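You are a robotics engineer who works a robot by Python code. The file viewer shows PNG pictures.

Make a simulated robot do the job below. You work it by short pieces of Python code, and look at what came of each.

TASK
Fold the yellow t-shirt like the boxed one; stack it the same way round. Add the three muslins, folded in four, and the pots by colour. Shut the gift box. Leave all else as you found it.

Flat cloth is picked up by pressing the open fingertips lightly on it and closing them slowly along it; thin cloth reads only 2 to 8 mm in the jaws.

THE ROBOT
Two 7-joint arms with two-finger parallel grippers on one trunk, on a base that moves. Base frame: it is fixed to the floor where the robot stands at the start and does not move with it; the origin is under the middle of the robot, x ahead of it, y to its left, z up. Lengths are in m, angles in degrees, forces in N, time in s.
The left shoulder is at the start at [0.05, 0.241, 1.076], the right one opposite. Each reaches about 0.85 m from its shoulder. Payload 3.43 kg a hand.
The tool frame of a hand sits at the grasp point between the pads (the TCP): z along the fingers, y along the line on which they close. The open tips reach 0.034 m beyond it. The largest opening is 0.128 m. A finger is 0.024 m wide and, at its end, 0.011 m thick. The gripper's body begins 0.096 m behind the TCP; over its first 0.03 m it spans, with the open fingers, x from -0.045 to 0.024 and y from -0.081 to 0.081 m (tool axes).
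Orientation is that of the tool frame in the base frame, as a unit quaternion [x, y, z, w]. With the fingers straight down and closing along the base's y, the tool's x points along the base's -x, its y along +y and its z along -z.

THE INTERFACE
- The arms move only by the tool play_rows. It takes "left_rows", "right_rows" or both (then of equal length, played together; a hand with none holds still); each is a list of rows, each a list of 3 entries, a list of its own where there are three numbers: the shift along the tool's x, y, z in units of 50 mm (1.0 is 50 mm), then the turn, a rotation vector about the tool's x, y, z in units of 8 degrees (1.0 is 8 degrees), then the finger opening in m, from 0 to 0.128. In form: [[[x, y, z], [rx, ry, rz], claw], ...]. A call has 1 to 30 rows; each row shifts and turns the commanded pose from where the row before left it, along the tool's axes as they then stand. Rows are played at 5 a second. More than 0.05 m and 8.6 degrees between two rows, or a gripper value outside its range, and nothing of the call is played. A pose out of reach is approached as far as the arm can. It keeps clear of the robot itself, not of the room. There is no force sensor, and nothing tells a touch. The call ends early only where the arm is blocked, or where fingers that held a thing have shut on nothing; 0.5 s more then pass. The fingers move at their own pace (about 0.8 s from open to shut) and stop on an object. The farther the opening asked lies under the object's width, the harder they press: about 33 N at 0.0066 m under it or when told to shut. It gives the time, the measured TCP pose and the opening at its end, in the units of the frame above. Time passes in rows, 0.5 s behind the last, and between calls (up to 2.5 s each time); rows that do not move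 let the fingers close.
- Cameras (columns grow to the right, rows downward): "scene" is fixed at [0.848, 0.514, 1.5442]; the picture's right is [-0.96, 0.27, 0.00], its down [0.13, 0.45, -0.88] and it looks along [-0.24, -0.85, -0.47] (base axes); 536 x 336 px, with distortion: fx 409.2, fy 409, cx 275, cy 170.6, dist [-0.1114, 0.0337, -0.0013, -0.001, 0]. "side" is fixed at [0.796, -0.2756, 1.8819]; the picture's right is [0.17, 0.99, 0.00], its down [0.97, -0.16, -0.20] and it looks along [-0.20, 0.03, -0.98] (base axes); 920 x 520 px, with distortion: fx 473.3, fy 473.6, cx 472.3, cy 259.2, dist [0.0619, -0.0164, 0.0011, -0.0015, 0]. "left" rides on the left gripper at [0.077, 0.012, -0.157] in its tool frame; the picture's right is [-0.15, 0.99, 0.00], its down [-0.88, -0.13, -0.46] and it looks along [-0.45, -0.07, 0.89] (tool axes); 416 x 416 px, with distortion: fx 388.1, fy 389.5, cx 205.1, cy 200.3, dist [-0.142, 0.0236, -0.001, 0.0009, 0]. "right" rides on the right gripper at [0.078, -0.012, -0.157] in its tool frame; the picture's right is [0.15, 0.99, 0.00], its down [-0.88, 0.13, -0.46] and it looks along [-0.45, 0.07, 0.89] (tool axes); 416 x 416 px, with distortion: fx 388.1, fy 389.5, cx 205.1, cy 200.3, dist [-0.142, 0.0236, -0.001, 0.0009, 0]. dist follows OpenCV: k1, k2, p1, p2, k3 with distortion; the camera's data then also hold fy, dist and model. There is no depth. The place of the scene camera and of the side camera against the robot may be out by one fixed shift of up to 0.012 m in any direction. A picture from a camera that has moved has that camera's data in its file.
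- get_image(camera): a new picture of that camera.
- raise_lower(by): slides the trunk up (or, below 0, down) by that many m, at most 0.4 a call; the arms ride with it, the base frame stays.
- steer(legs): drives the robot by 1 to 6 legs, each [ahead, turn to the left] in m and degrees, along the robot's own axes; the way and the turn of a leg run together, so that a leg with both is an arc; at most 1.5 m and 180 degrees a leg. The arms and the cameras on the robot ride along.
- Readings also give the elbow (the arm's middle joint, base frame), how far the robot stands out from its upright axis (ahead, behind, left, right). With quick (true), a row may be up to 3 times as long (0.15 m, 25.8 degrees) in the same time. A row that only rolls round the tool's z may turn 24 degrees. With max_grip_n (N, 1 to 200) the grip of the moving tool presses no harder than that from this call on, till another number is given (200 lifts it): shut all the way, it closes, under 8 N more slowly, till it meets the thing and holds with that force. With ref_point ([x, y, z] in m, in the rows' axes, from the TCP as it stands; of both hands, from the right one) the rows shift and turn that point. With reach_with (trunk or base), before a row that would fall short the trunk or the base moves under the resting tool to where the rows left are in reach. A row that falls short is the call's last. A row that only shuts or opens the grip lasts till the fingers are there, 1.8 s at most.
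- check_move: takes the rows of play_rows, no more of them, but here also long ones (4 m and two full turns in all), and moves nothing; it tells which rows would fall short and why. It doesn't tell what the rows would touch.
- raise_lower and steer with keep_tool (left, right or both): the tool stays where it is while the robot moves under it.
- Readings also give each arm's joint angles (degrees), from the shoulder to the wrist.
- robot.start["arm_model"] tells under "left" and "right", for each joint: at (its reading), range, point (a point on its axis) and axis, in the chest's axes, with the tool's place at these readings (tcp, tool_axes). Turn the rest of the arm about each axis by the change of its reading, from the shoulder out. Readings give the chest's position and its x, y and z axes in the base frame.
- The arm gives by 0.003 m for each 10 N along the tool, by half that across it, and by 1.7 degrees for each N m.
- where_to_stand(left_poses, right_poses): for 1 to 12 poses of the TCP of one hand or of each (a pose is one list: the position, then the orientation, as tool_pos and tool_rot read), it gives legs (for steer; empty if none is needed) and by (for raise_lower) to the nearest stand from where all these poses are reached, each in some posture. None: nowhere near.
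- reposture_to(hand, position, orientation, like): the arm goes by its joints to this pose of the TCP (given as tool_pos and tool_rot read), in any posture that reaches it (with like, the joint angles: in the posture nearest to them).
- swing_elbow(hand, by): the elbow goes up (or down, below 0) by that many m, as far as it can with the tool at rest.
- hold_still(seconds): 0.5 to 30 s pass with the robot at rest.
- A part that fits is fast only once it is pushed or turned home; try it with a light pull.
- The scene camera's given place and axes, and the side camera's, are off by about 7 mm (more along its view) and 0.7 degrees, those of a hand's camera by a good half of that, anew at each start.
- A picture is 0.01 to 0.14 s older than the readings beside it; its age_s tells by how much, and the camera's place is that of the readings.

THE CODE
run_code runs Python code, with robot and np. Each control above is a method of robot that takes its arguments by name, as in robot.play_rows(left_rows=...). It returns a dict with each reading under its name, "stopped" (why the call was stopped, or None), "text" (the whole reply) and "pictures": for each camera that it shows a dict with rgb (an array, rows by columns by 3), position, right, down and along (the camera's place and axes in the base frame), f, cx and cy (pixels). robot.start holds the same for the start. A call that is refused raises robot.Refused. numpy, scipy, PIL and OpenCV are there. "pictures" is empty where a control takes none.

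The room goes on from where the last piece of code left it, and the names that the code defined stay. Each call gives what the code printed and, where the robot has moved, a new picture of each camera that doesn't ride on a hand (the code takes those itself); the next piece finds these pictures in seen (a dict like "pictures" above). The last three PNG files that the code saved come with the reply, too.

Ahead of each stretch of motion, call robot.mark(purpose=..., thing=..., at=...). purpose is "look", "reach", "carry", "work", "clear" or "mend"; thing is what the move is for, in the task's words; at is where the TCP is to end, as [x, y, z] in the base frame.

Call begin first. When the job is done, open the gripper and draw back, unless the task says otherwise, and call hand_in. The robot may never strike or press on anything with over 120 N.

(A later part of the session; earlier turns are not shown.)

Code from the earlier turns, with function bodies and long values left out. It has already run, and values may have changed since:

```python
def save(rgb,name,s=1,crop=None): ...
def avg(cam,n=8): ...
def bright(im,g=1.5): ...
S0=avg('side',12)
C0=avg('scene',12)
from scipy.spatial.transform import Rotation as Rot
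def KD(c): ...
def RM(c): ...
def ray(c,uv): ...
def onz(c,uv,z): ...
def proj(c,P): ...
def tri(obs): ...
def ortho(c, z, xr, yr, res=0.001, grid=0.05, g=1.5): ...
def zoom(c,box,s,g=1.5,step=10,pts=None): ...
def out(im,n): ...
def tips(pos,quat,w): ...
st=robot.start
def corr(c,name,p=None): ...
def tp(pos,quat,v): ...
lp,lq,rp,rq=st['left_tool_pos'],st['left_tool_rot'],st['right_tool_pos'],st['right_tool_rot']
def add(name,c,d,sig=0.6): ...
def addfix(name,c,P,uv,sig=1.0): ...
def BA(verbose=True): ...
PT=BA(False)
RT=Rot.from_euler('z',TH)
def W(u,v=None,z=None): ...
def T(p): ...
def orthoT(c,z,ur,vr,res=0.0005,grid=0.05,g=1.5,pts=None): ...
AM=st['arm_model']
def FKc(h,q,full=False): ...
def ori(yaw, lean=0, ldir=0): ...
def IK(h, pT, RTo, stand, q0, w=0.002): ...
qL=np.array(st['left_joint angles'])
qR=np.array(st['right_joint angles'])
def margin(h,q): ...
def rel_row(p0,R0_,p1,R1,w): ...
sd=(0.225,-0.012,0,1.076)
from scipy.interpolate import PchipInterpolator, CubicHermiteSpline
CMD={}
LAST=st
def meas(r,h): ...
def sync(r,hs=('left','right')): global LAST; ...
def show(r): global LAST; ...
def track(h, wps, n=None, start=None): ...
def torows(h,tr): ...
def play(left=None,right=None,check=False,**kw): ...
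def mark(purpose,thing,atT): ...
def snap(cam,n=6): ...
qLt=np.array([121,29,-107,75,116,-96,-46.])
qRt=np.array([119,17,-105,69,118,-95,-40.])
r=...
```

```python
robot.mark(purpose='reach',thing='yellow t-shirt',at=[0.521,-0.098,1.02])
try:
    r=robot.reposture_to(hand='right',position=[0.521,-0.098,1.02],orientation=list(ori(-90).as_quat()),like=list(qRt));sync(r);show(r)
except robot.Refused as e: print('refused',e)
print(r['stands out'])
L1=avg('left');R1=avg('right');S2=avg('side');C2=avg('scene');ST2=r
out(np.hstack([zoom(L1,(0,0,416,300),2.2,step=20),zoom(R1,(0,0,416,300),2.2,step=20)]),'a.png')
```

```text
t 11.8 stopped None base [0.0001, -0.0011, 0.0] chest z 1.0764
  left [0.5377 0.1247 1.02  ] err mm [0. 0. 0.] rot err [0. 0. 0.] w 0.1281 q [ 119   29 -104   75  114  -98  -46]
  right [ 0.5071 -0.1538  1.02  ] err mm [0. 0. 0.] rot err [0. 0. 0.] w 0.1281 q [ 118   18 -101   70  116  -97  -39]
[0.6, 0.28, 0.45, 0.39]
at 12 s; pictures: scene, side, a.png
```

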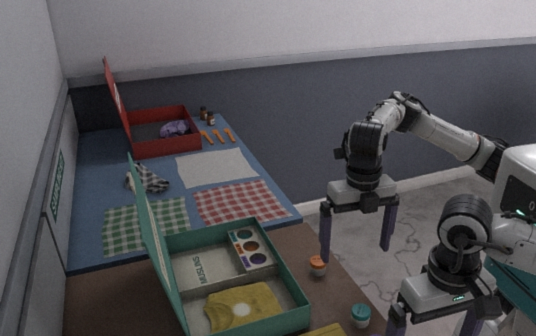

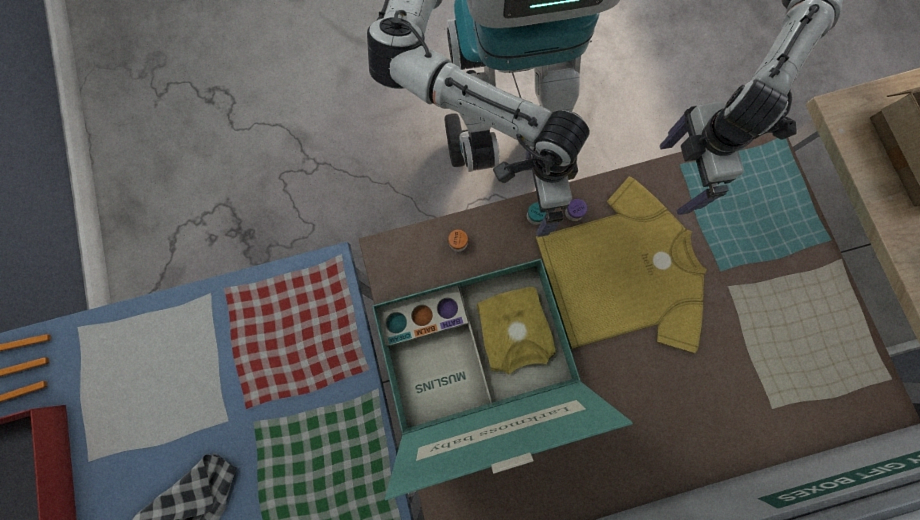

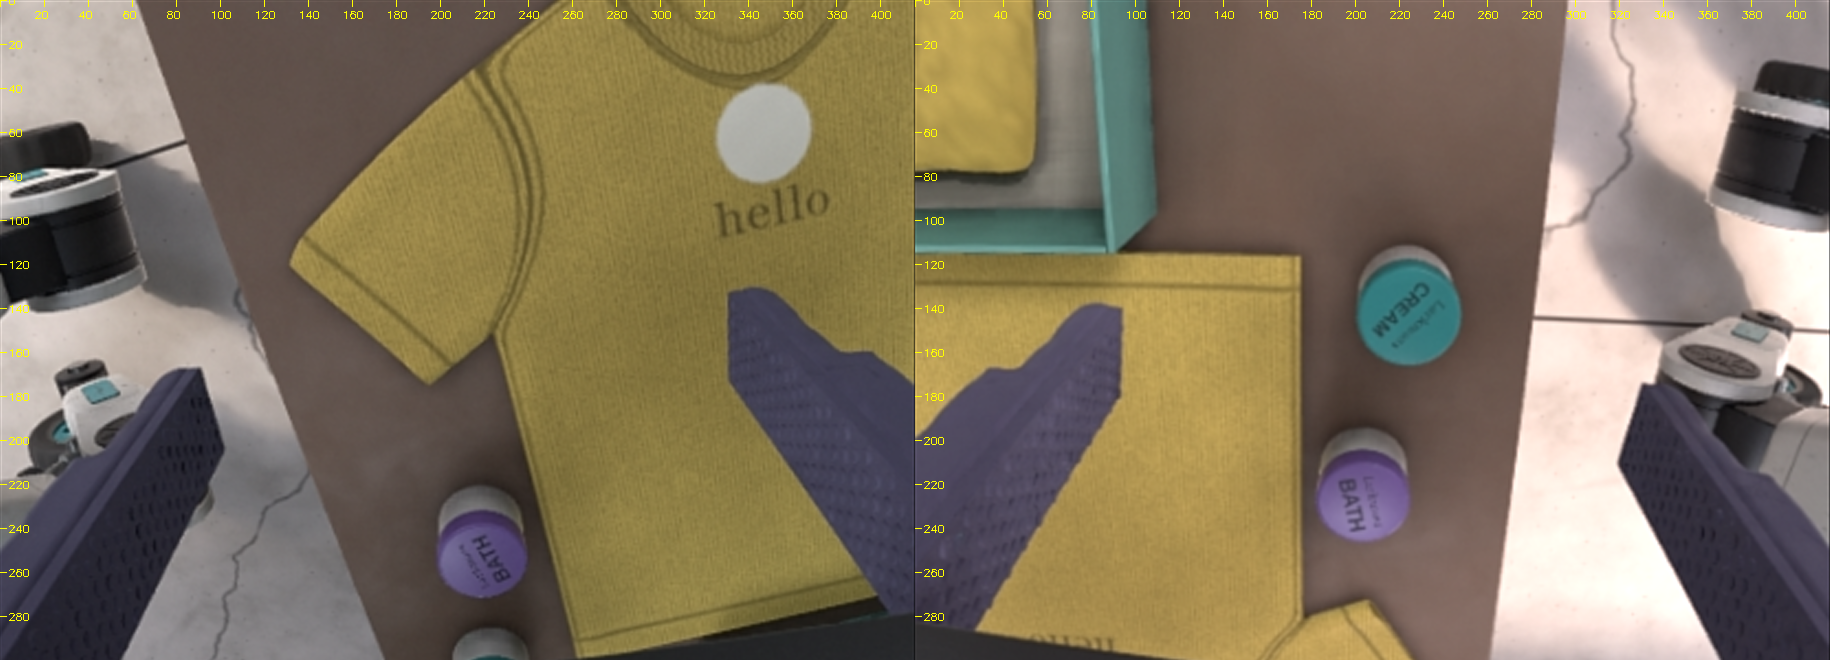

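```python
L1c=corr(L1,'left');R1c=corr(R1,'right')
ks=['sl1','sl2','armN','dot','pp','pt','hem','bNL','bNLb']
for k in ks: print(k,proj(L1c,PT[k]).round(1),proj(R1c,PT[k]).round(1))
out(zoom(L1,(120,20,400,310),5,pts=proj(L1c,[PT[k] for k in ks])),'a.png')
out(zoom(R1,(0,60,280,310),5,pts=proj(R1c,[PT[k] for k in ks])),'b.png')
out(zoom(S2,(350,0,850,260),3.4,1.6,20),'c.png')
```

```text
sl1 [195.8 174.6] [206.2 272.1]
sl2 [131.8 119.9] [239.7 317.3]
armN [225.3 151.2] [176.4 281.2]
dot [347.3  61.3] [ 75.5 311.9]
pp [219.1 255. ] [205.2 227. ]
pt [223.6 319.2] [227.  141.7]
hem [263.2 300.3] [176.3 114.7]
bNL [329.  340.3] [ 91.2 112. ]
bNLb [315.9 298.6] [109.3  95.6]
at 12 s; pictures: a.png, b.png, c.png
```

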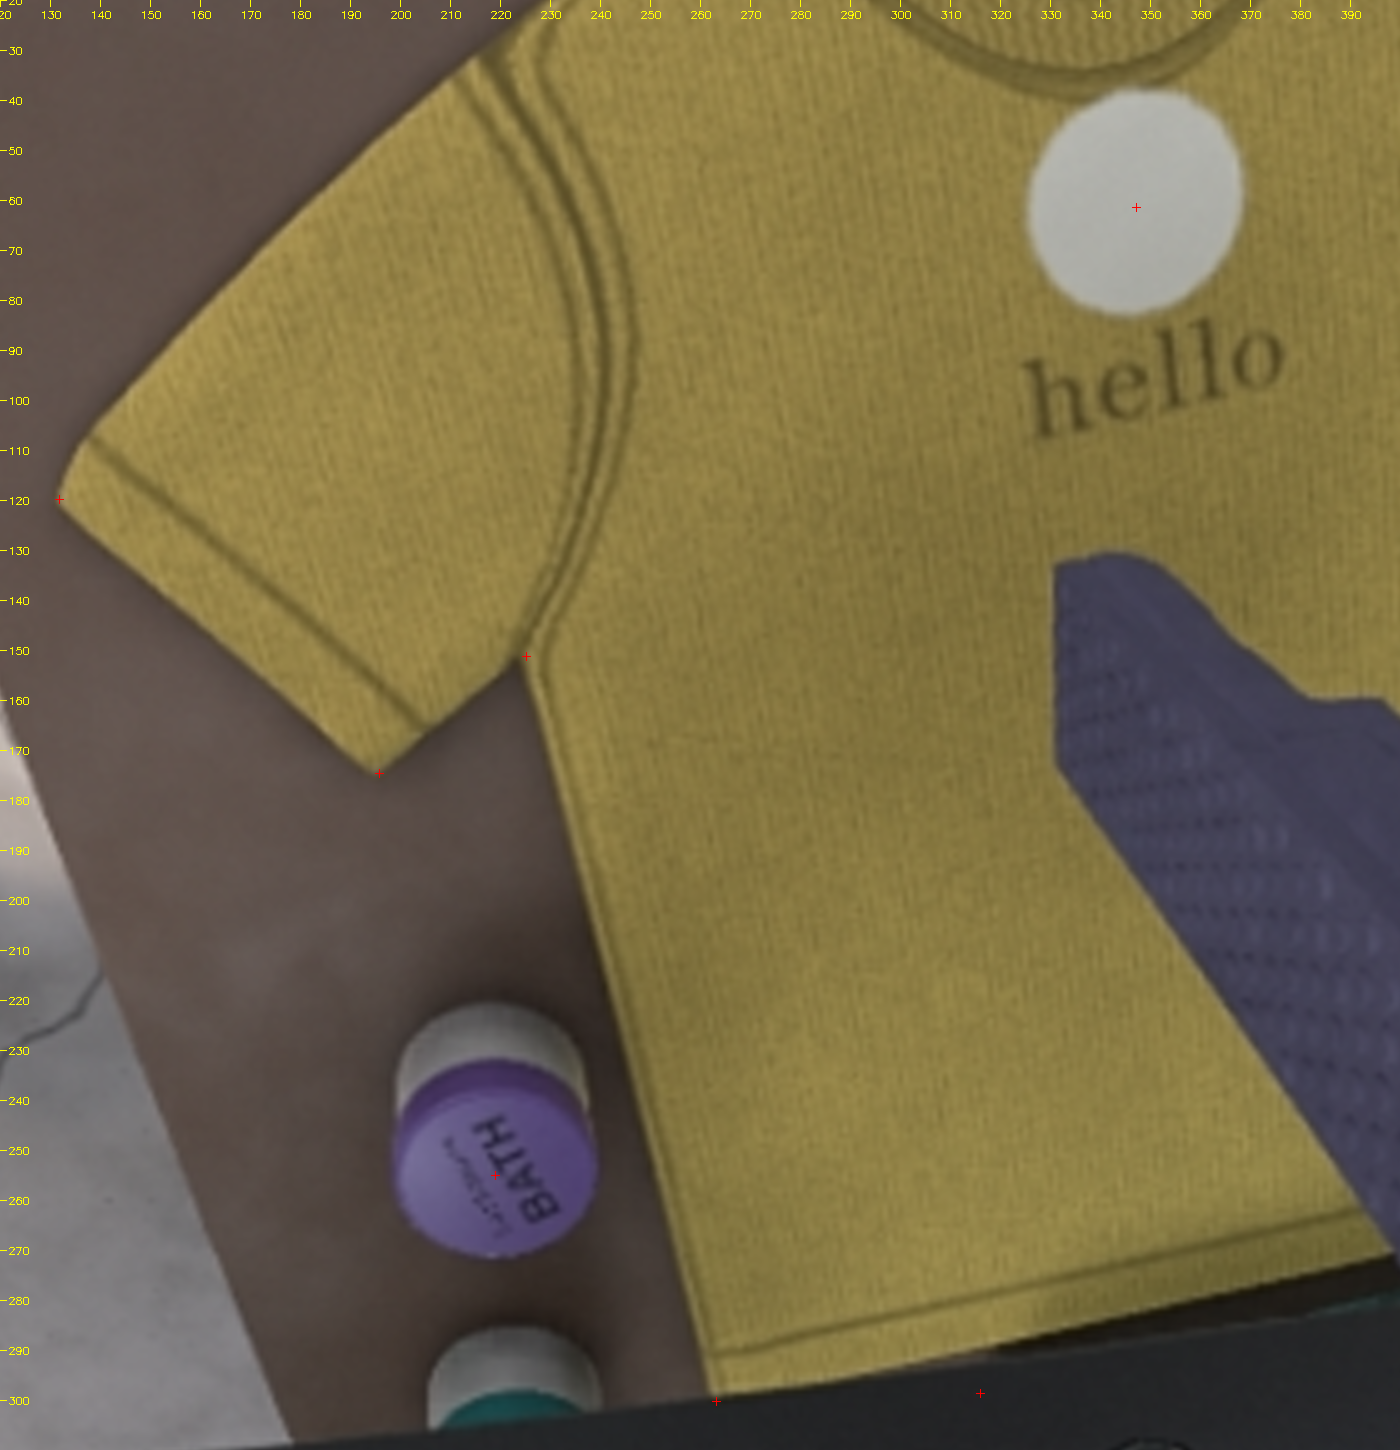

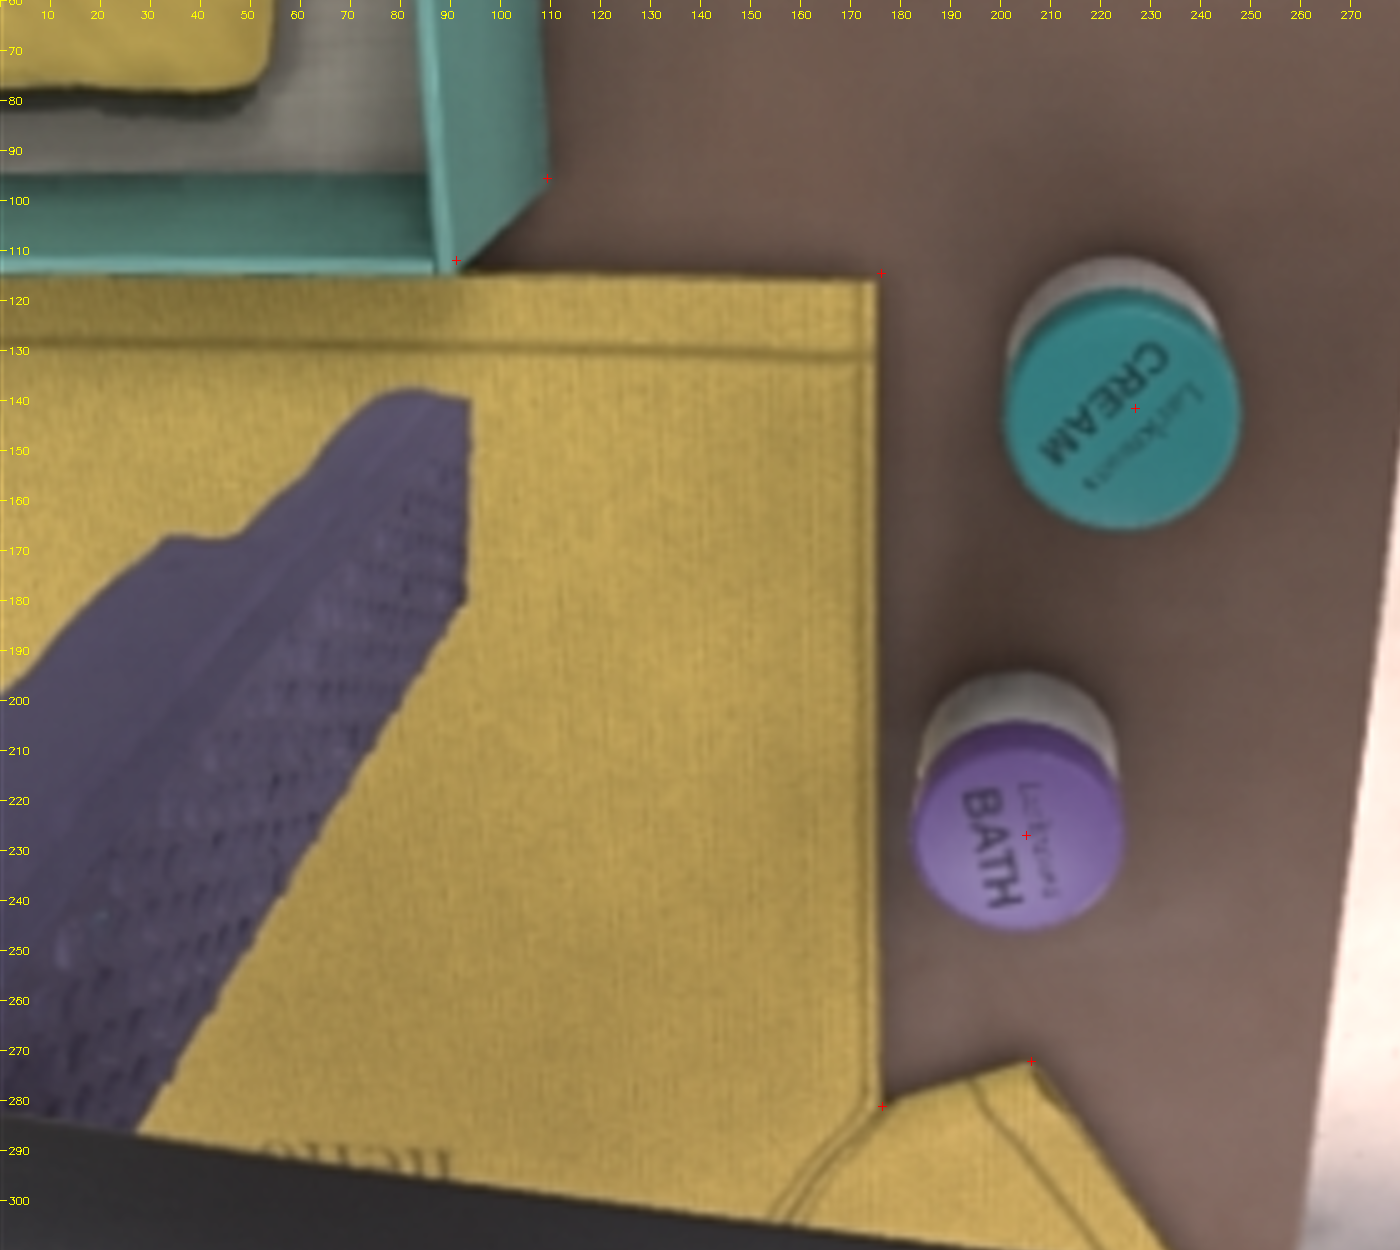

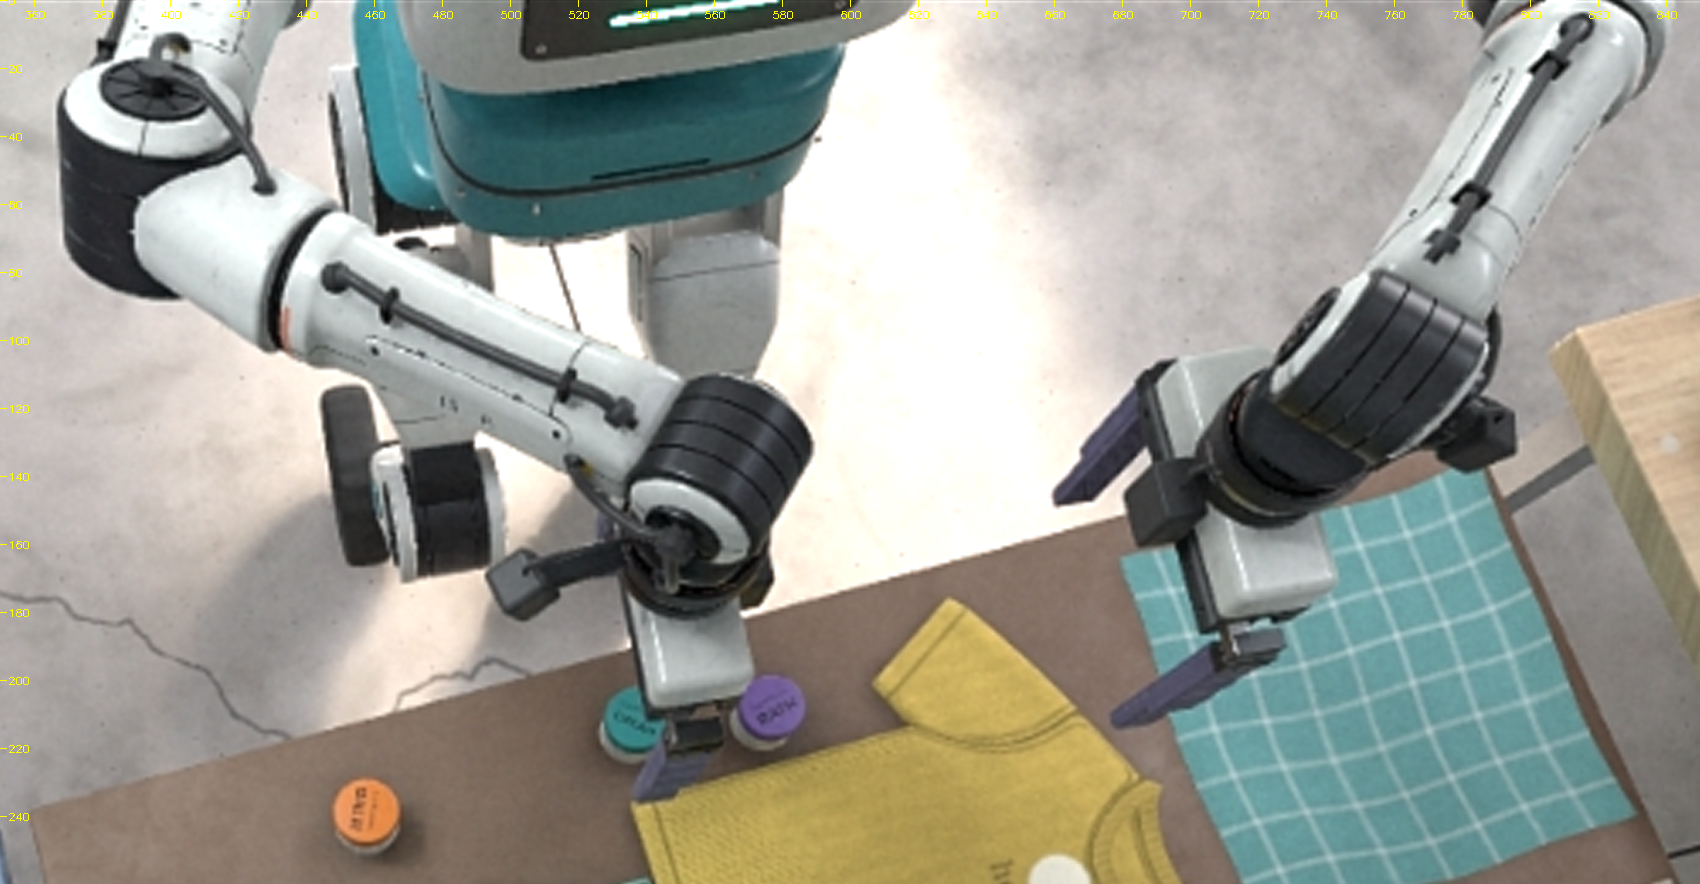

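```python
add('left',L1,dict(sl1=(195,175),sl2=(131.3,120.6),armN=(224.3,151.7),dot=(347,60.3),pp=(218.9,254.6),hem=(262.2,299.6)))
add('right',R1,dict(sl1=(206,272),armN=(176,281),pp=(203.7,227.6),pt=(224.6,143.2),hem=(175.4,116.2),bNL=(90.8,115),bNLb=(110,97)))
PT=BA()
for k in('bc','bNLb','hem','dot','armN','armF','sl1','sl2','pp','pt','po','bNL','bNR','hp','ho','ht','dotb','w1','lidR'):print(k,T(PT[k]))
Sc=corr(S0,'side');Cc=corr(C0,'scene')
print('screw',tri([(Sc,(508,61)),(Cc,(491.5,264.3))]),tri([(Sc,(485.5,56)),(Cc,(484.8,251.3))]), 'display',tri([(Sc,(509,14.5)),(Cc,(501.5,206.5))]))
```

```text
side armN [-1.2 -0.1]
   scene po [-0.   1.3]
  fix scene [454.5 263. ] [-1.8 -1.1]
side [ 0.08 -0.35  0.23] [-2.1  1.5 -0.4]
scene [-0.07  0.47 -0.22] [ -9.1  -4.9 -11.9]
left [-0.07  0.4   0.1 ] [-1.4  0.1 -2.3]
right [-0.52 -0.11  0.25] [-3.8 -2.4 -5.2]
bc [ 0.4322 -0.5385  0.7995]
bNLb [ 0.6048 -0.1548  0.8004]
hem [ 0.5394 -0.138   0.8017]
dot [0.672  0.1265 0.8011]
armN [0.5377 0.0658 0.8022]
armF [0.8072 0.0652 0.8031]
sl1 [0.5019 0.0492 0.8043]
sl2 [0.4557 0.1214 0.804 ]
pp [ 0.5071 -0.0326  0.8367]
pt [ 0.4908 -0.1237  0.8367]
po [ 0.5043 -0.3167  0.8367]
bNL [ 0.6043 -0.1554  0.8706]
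bNR [ 0.6053 -0.5318  0.8706]
hp [ 0.65   -0.3806  0.8404]
ho [ 0.6503 -0.4382  0.8403]
ht [ 0.6509 -0.4959  0.8403]
dotb [ 0.7385 -0.2445  0.8186]
w1 [ 0.4689 -0.883   0.7995]
lidR [ 0.9224 -0.5319  1.1376]
screw (array([ 0.1391, -0.0764,  0.8747]), [array([ 0.1, -0.6]), array([-0.5,  0.2])]) (array([ 0.1174, -0.1265,  0.8728]), [array([ 0. , -0.3]), array([-0.2,  0.1])]) display (array([ 0.1495, -0.0903,  1.0419]), [array([ 0. , -0.2]), array([-0.2,  0.1])])
at 12 s; pictures: none, as the robot has not moved
```

```python
ZT=0.800
mark('reach','yellow t-shirt',(0.746,0.17,1.02))
r=robot.steer(legs=[[0.228,6.2]]);sync(r);show(r);print(r['text'])
L2=snap('left');R2=snap('right')
out(np.hstack([zoom(L2,(0,0,416,300),2.2,step=20),zoom(R2,(0,0,416,300),2.2,step=20)]),'a.png')
out(np.hstack([orthoT(L2,0.802,(0.55,0.95),(-0.2,0.3),0.0006),orthoT(R2,0.802,(0.55,0.95),(-0.3,0.2),0.0006)]),'b.png')
```

```text
t 13.7 stopped None base [0.2275, 0.0098, 6.5] chest z 1.0764
  left [0.7469 0.1688 1.0198] err mm [0. 0. 0.] rot err [0. 0. 0.] w 0.1281 q [ 119   29 -104   75  114  -98  -46]
  right [ 0.7463 -0.1113  1.0199] err mm [0. 0. 0.] rot err [0. 0. 0.] w 0.1281 q [ 118   18 -101   70  116  -97  -39]
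time_s: 13.7
left_tool_pos: [0.7243, 0.2485, 1.0198]
left_tool_rot: [0.667, 0.745, 0.0, -0.001]
left_gripper_width: 0.1281
left_joint angles: [119.0, 29.3, -103.6, 75.1, 113.9, -97.8, -45.5]
left_elbow: [0.481, 0.417, 1.208]
right_tool_pos: [0.754, -0.03, 1.0199]
right_tool_rot: [0.743, -0.67, -0.001, -0.001]
right_gripper_width: 0.1281
right_joint angles: [117.5, 17.8, -101.4, 69.7, 115.5, -96.6, -39.0]
right_elbow: [0.577, -0.27, 1.212]
trunk travel left (down, up): [-0.248, 0.153]
robot x, y, heading: [0.2275, 0.0098, 6.5]
stands out: [0.6, 0.28, 0.45, 0.39]
chest position: [0.2258, 0.0117, 1.0764]
chest axes: [[0.9943, 0.107, -0.0002], [-0.107, 0.9943, -0.0002], [0.0002, 0.0002, 1.0]]
at 14 s; pictures: scene, side, a.png, b.png
```

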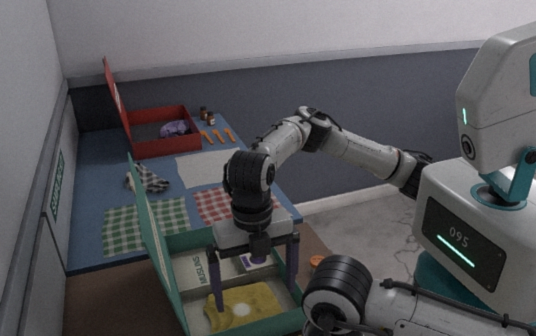

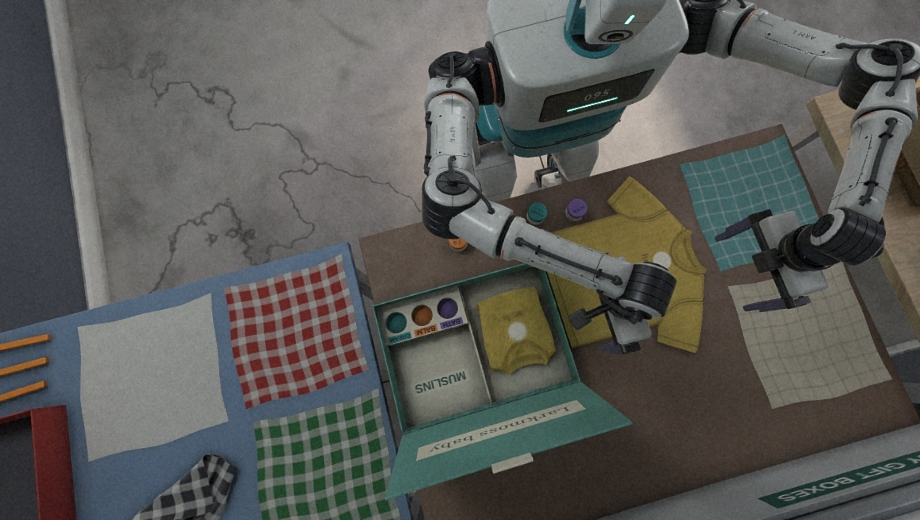

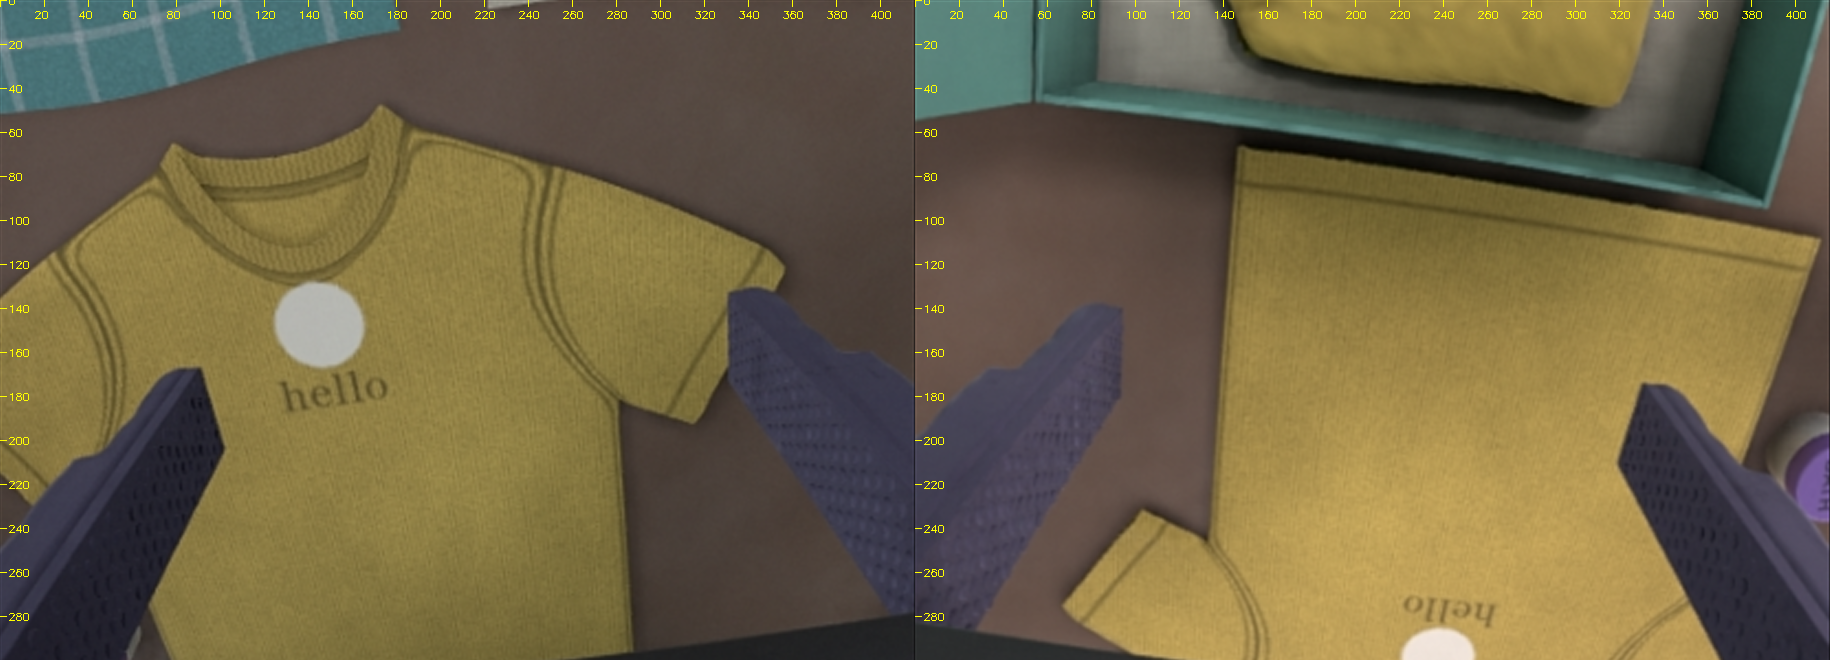

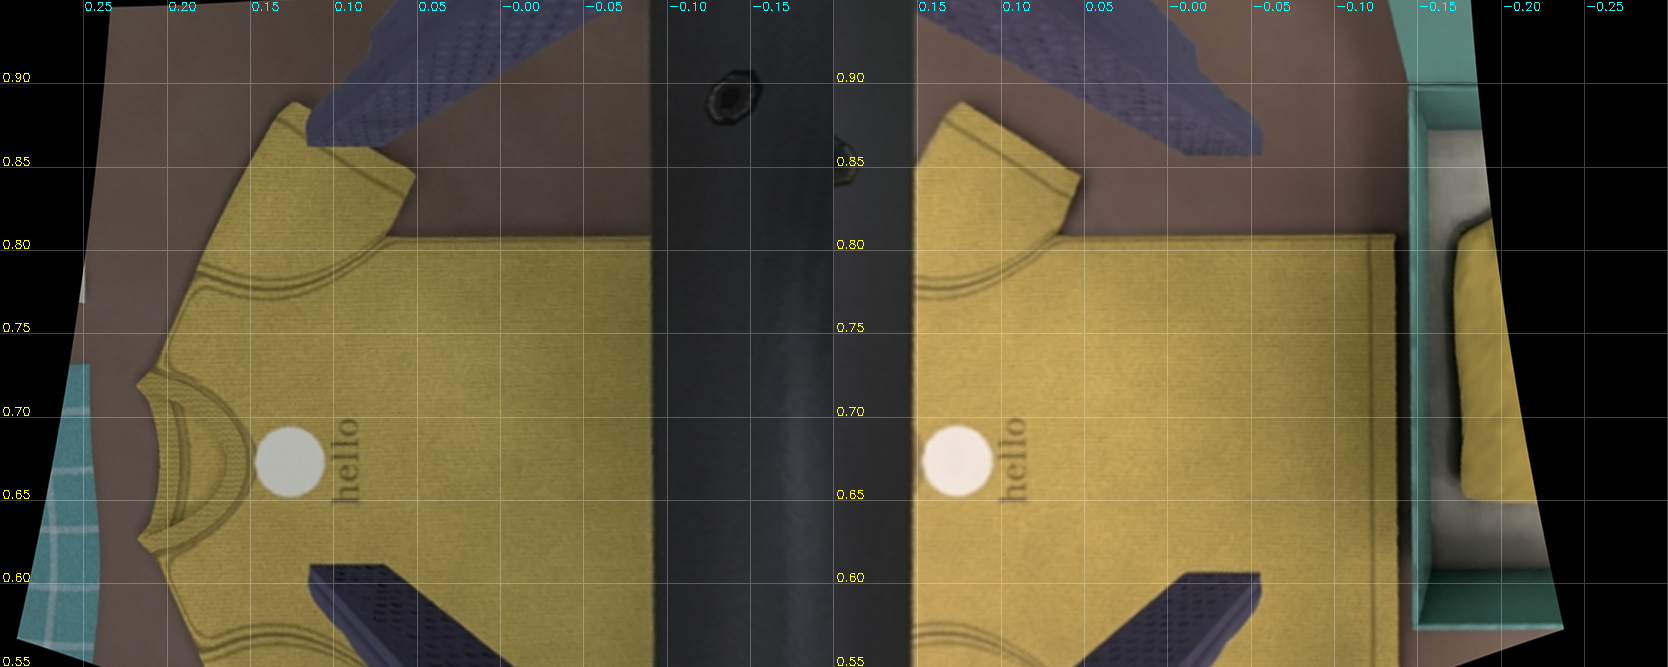

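```python
ZC=ZT+0.034
mark('reach','yellow t-shirt',(0.746,0.168,ZC))
tl=track('left',[(7,(0.746,0.168,ZC+0.012),ori(90),0.04),(10,(0.746,0.168,ZC-0.001),None,None)])
tr=track('right',[(7,(0.746,-0.112,ZC+0.012),ori(-90),0.04),(10,(0.746,-0.112,ZC-0.001),None,None)])
r=play(tl,tr)
def hands(name='a.png',s=2.2,g=1.5):
    global LL,RR_
    LL=snap('left');RR_=snap('right')
    out(np.hstack([zoom(LL,(0,0,416,310),s,g,step=20),zoom(RR_,(0,0,416,310),s,g,step=20)]),name)
hands()
```

```text
t 16.0 stopped None base [0.2269, 0.012, 6.1] chest z 1.0767
  left [0.7459 0.168  0.8363] err mm [-0.1  0.   3.3] rot err [ 0.1 -0.3  0.1] w 0.0403 q [ 104   33 -111   86  102  -77  -40]
  right [ 0.7464 -0.1118  0.8359] err mm [0.4 0.2 2.9] rot err [-0.  -0.2  0.1] w 0.0403 q [ 102   20 -109   80  104  -77  -34]
at 16 s; pictures: scene, side, a.png
```

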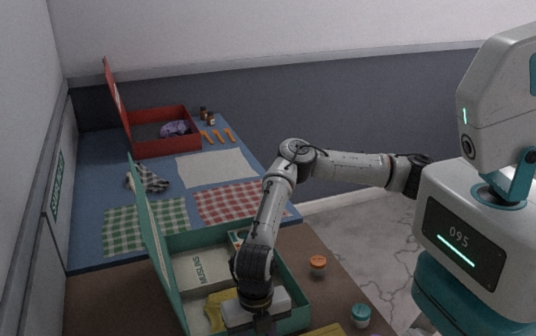

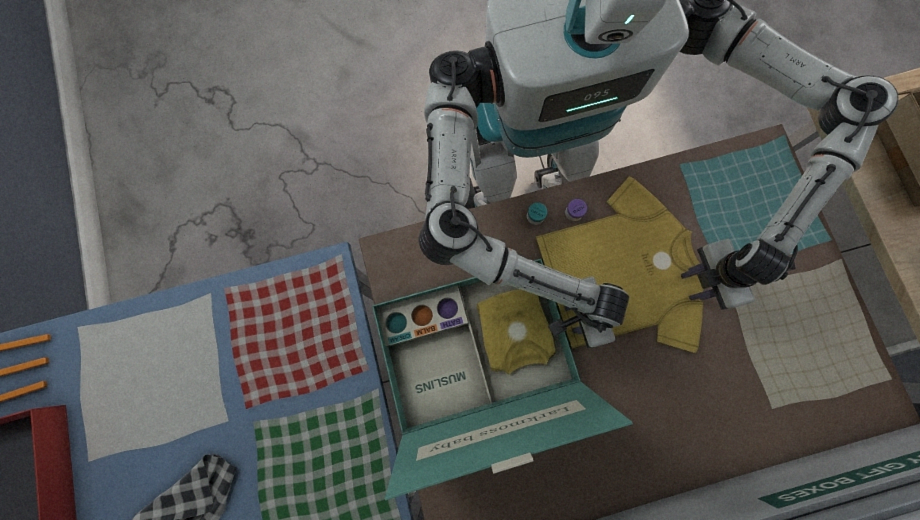

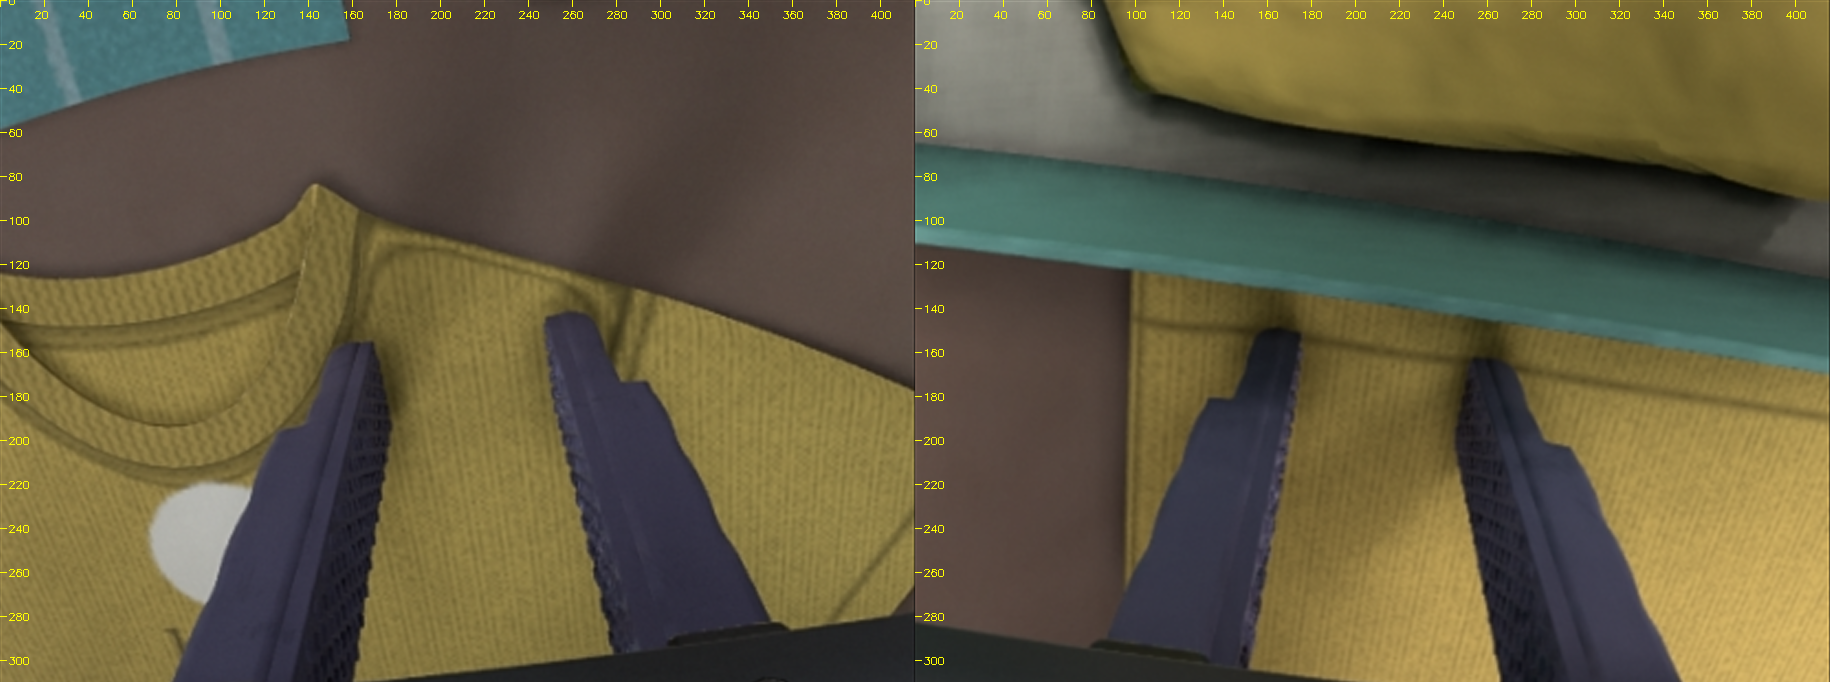

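```python
def closing(h,ws,dz=0):
    p,R_,w=CMD[h];return [(p+np.array([0,0,dz*(i+1)/len(ws)]),R_,x) for i,x in enumerate(ws)]
ws=[0.035,0.030,0.025,0.020,0.014,0.007,0.0]
r=play(closing('left',ws,0.0005),closing('right',ws,0.0005))
hands()
```

```text
t 23.8 stopped None base [0.2269, 0.012, 6.1] chest z 1.0764
  left [0.7464 0.1672 0.8364] err mm [ 0.4 -0.8  2.9] rot err [ 0.1 -0.4  0.1] w 0.0038 q [ 103   33 -111   86  102  -77  -40]
  right [ 0.7462 -0.1113  0.8361] err mm [0.2 0.7 2.6] rot err [ 0.2 -0.3  0.1] w 0.0063 q [ 102   21 -109   81  104  -77  -34]
at 24 s; pictures: scene, side, a.png
```

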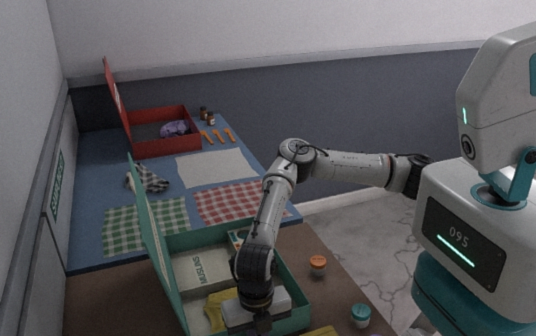

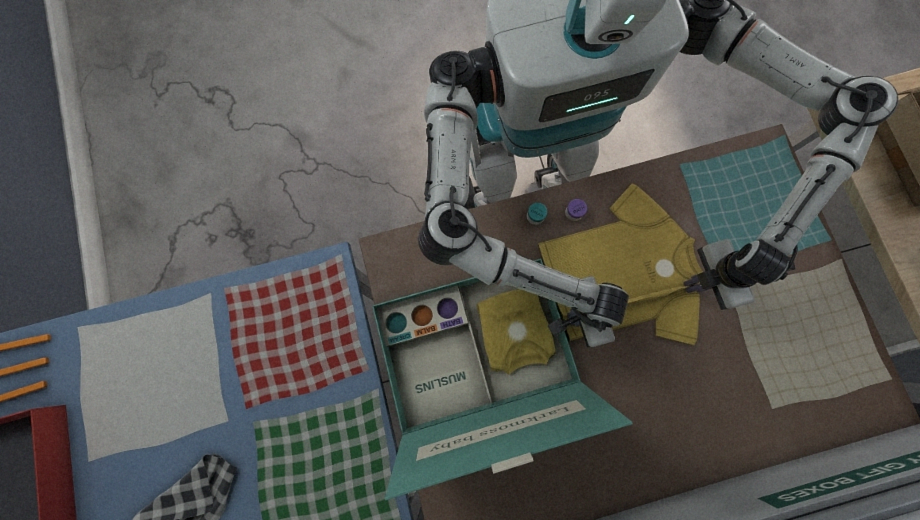

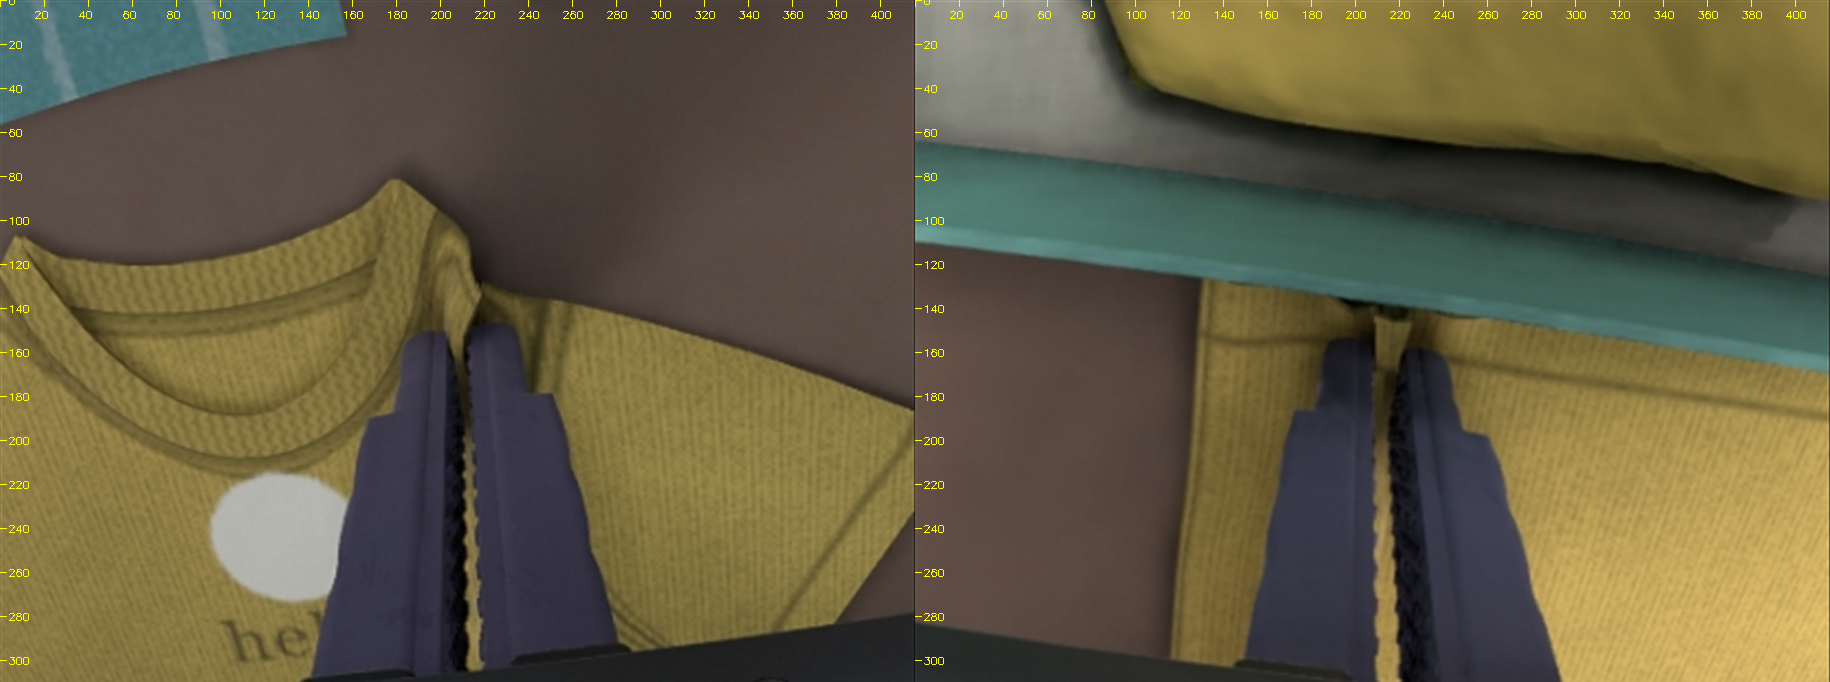

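```python
mark('work','yellow t-shirt',(0.655,0.168,0.985))
tl=track('left',[(5,(0.705,0.168,0.91),None,None),(10,(0.655,0.168,0.985),None,None)])
tr=track('right',[(5,(0.705,-0.112,0.91),None,None),(10,(0.655,-0.112,0.985),None,None)])
r=play(tl,tr)
hands()
def sidez(box=(500,120,780,400),s=4,name='b.png',g=1.6):
    global SS
    SS=snap('side',8);out(zoom(SS,box,s,g,20),name)
sidez()
```

```text
t 26.2 stopped None base [0.2269, 0.012, 6.1] chest z 1.0764
  left [0.6556 0.1676 0.9856] err mm [ 0.6 -0.4  0.6] rot err [ 0.1 -0.3  0.1] w 0.0038 q [ 121   41 -103  103  114  -93  -30]
  right [ 0.6553 -0.1125  0.9853] err mm [ 0.3 -0.5  0.3] rot err [ 0.1 -0.3  0.1] w 0.0035 q [ 119   28 -100   98  116  -90  -22]
at 27 s; pictures: scene, side, a.png, b.png
```

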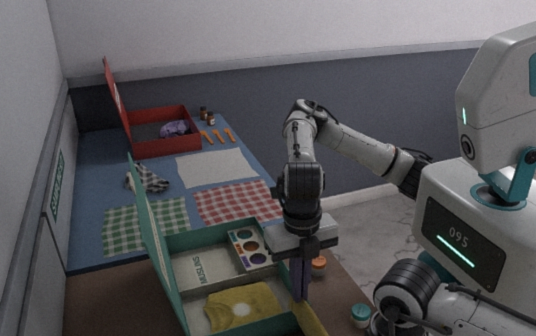

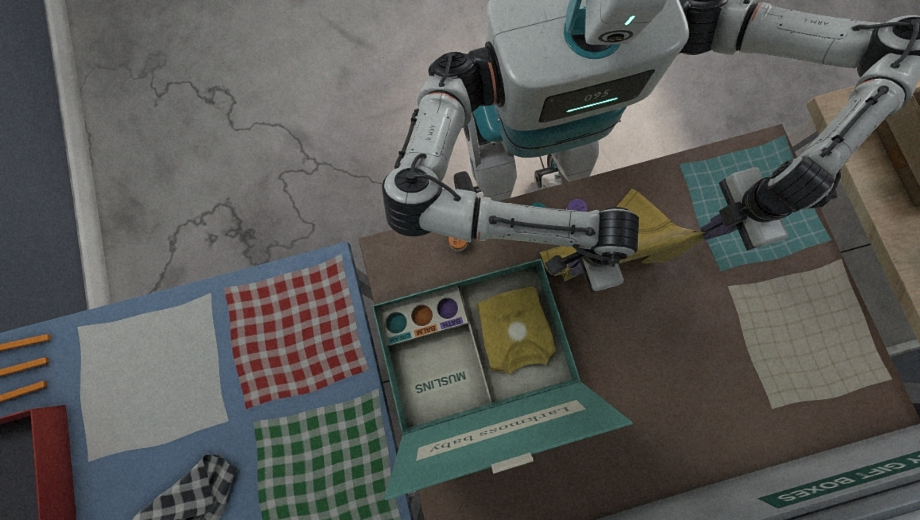

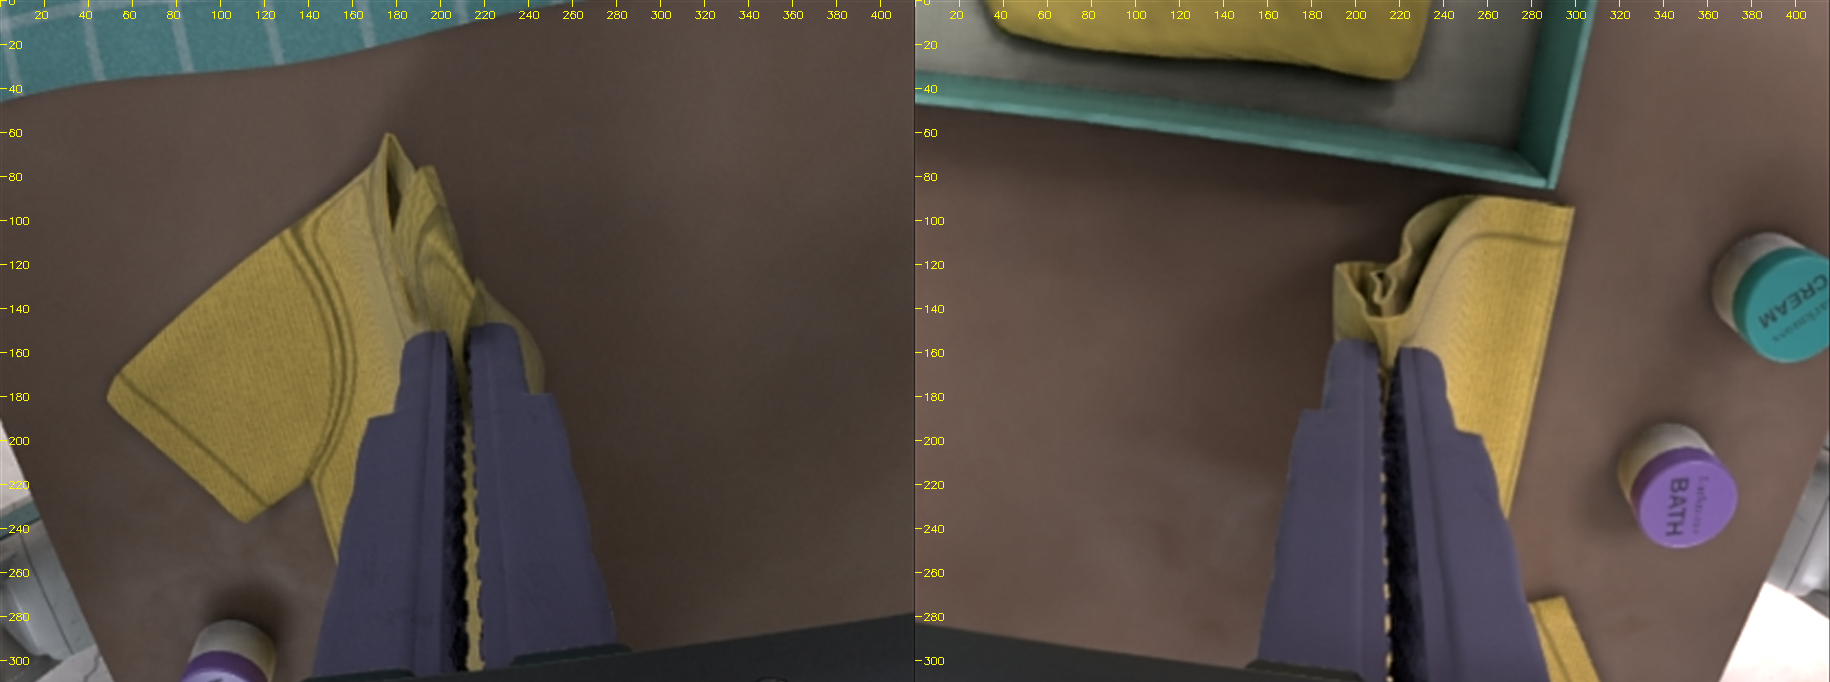

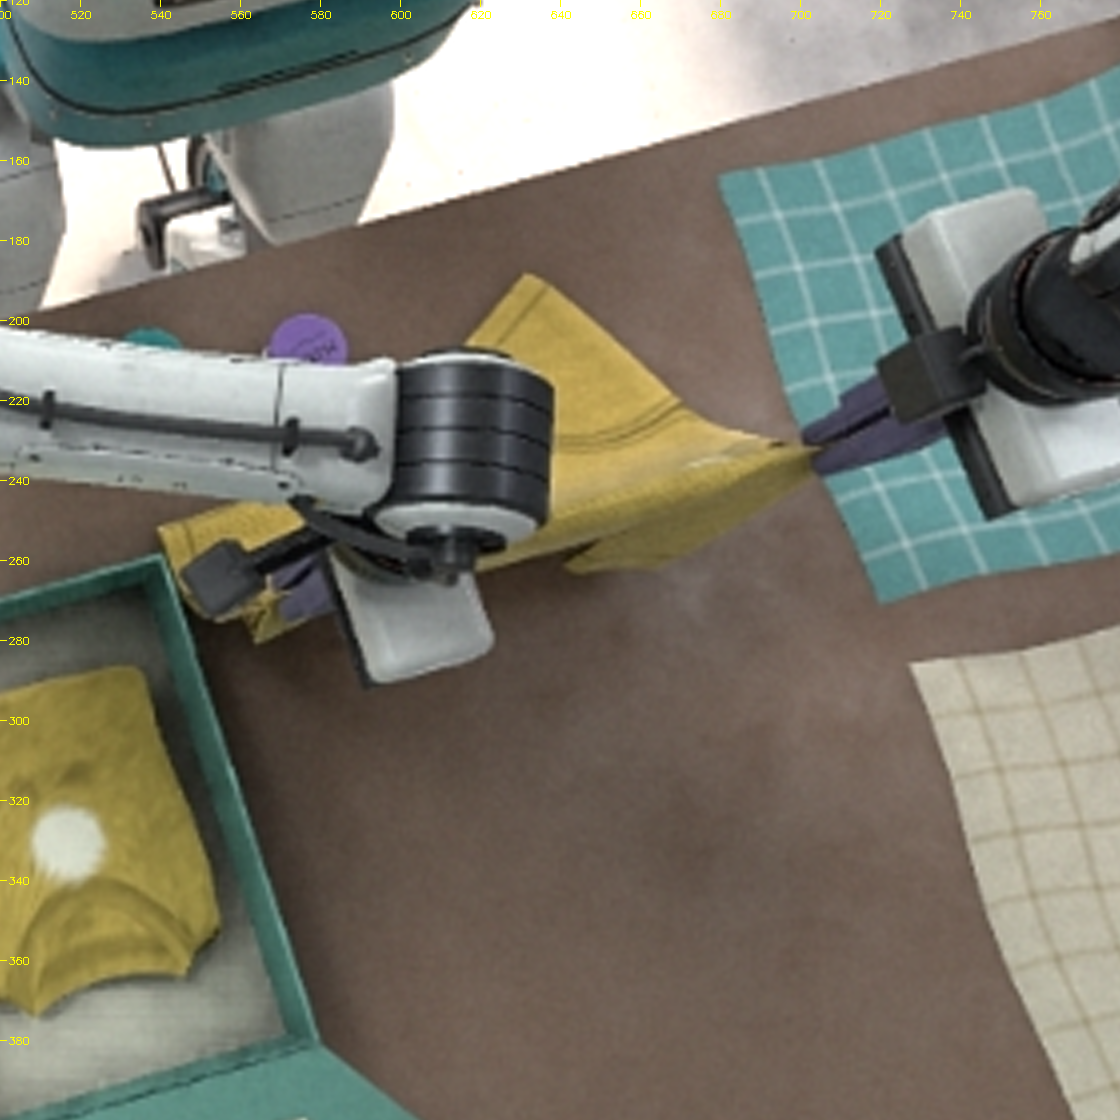

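```python
for uv in((641,263),(667,261),(632,188.5),(540,251.5),(564,281)):
    print(uv,[T(onz(SS,uv,z)).round(3).tolist() for z in(0.802,0.83,0.86,0.92)])
CC=snap('scene');out(zoom(CC,(250,250,400,336),8,2.0),'a.png')
out(zoom(RR_,(170,70,320,200),8,2.0),'b.png')
```

```text
(641, 263) [[0.666, 0.078, 0.802], [0.668, 0.067, 0.83], [0.671, 0.054, 0.86], [0.676, 0.03, 0.92]]
(667, 261) [[0.677, 0.137, 0.802], [0.679, 0.124, 0.83], [0.682, 0.11, 0.86], [0.687, 0.082, 0.92]]
(632, 188.5) [[0.489, 0.118, 0.802], [0.496, 0.106, 0.83], [0.503, 0.092, 0.86], [0.519, 0.066, 0.92]]
(540, 251.5) [[0.577, -0.139, 0.802], [0.582, -0.145, 0.83], [0.587, -0.151, 0.86], [0.598, -0.163, 0.92]]
(564, 281) [[0.659, -0.106, 0.802], [0.661, -0.113, 0.83], [0.664, -0.12, 0.86], [0.67, -0.134, 0.92]]
at 27 s; pictures: a.png, b.png
```

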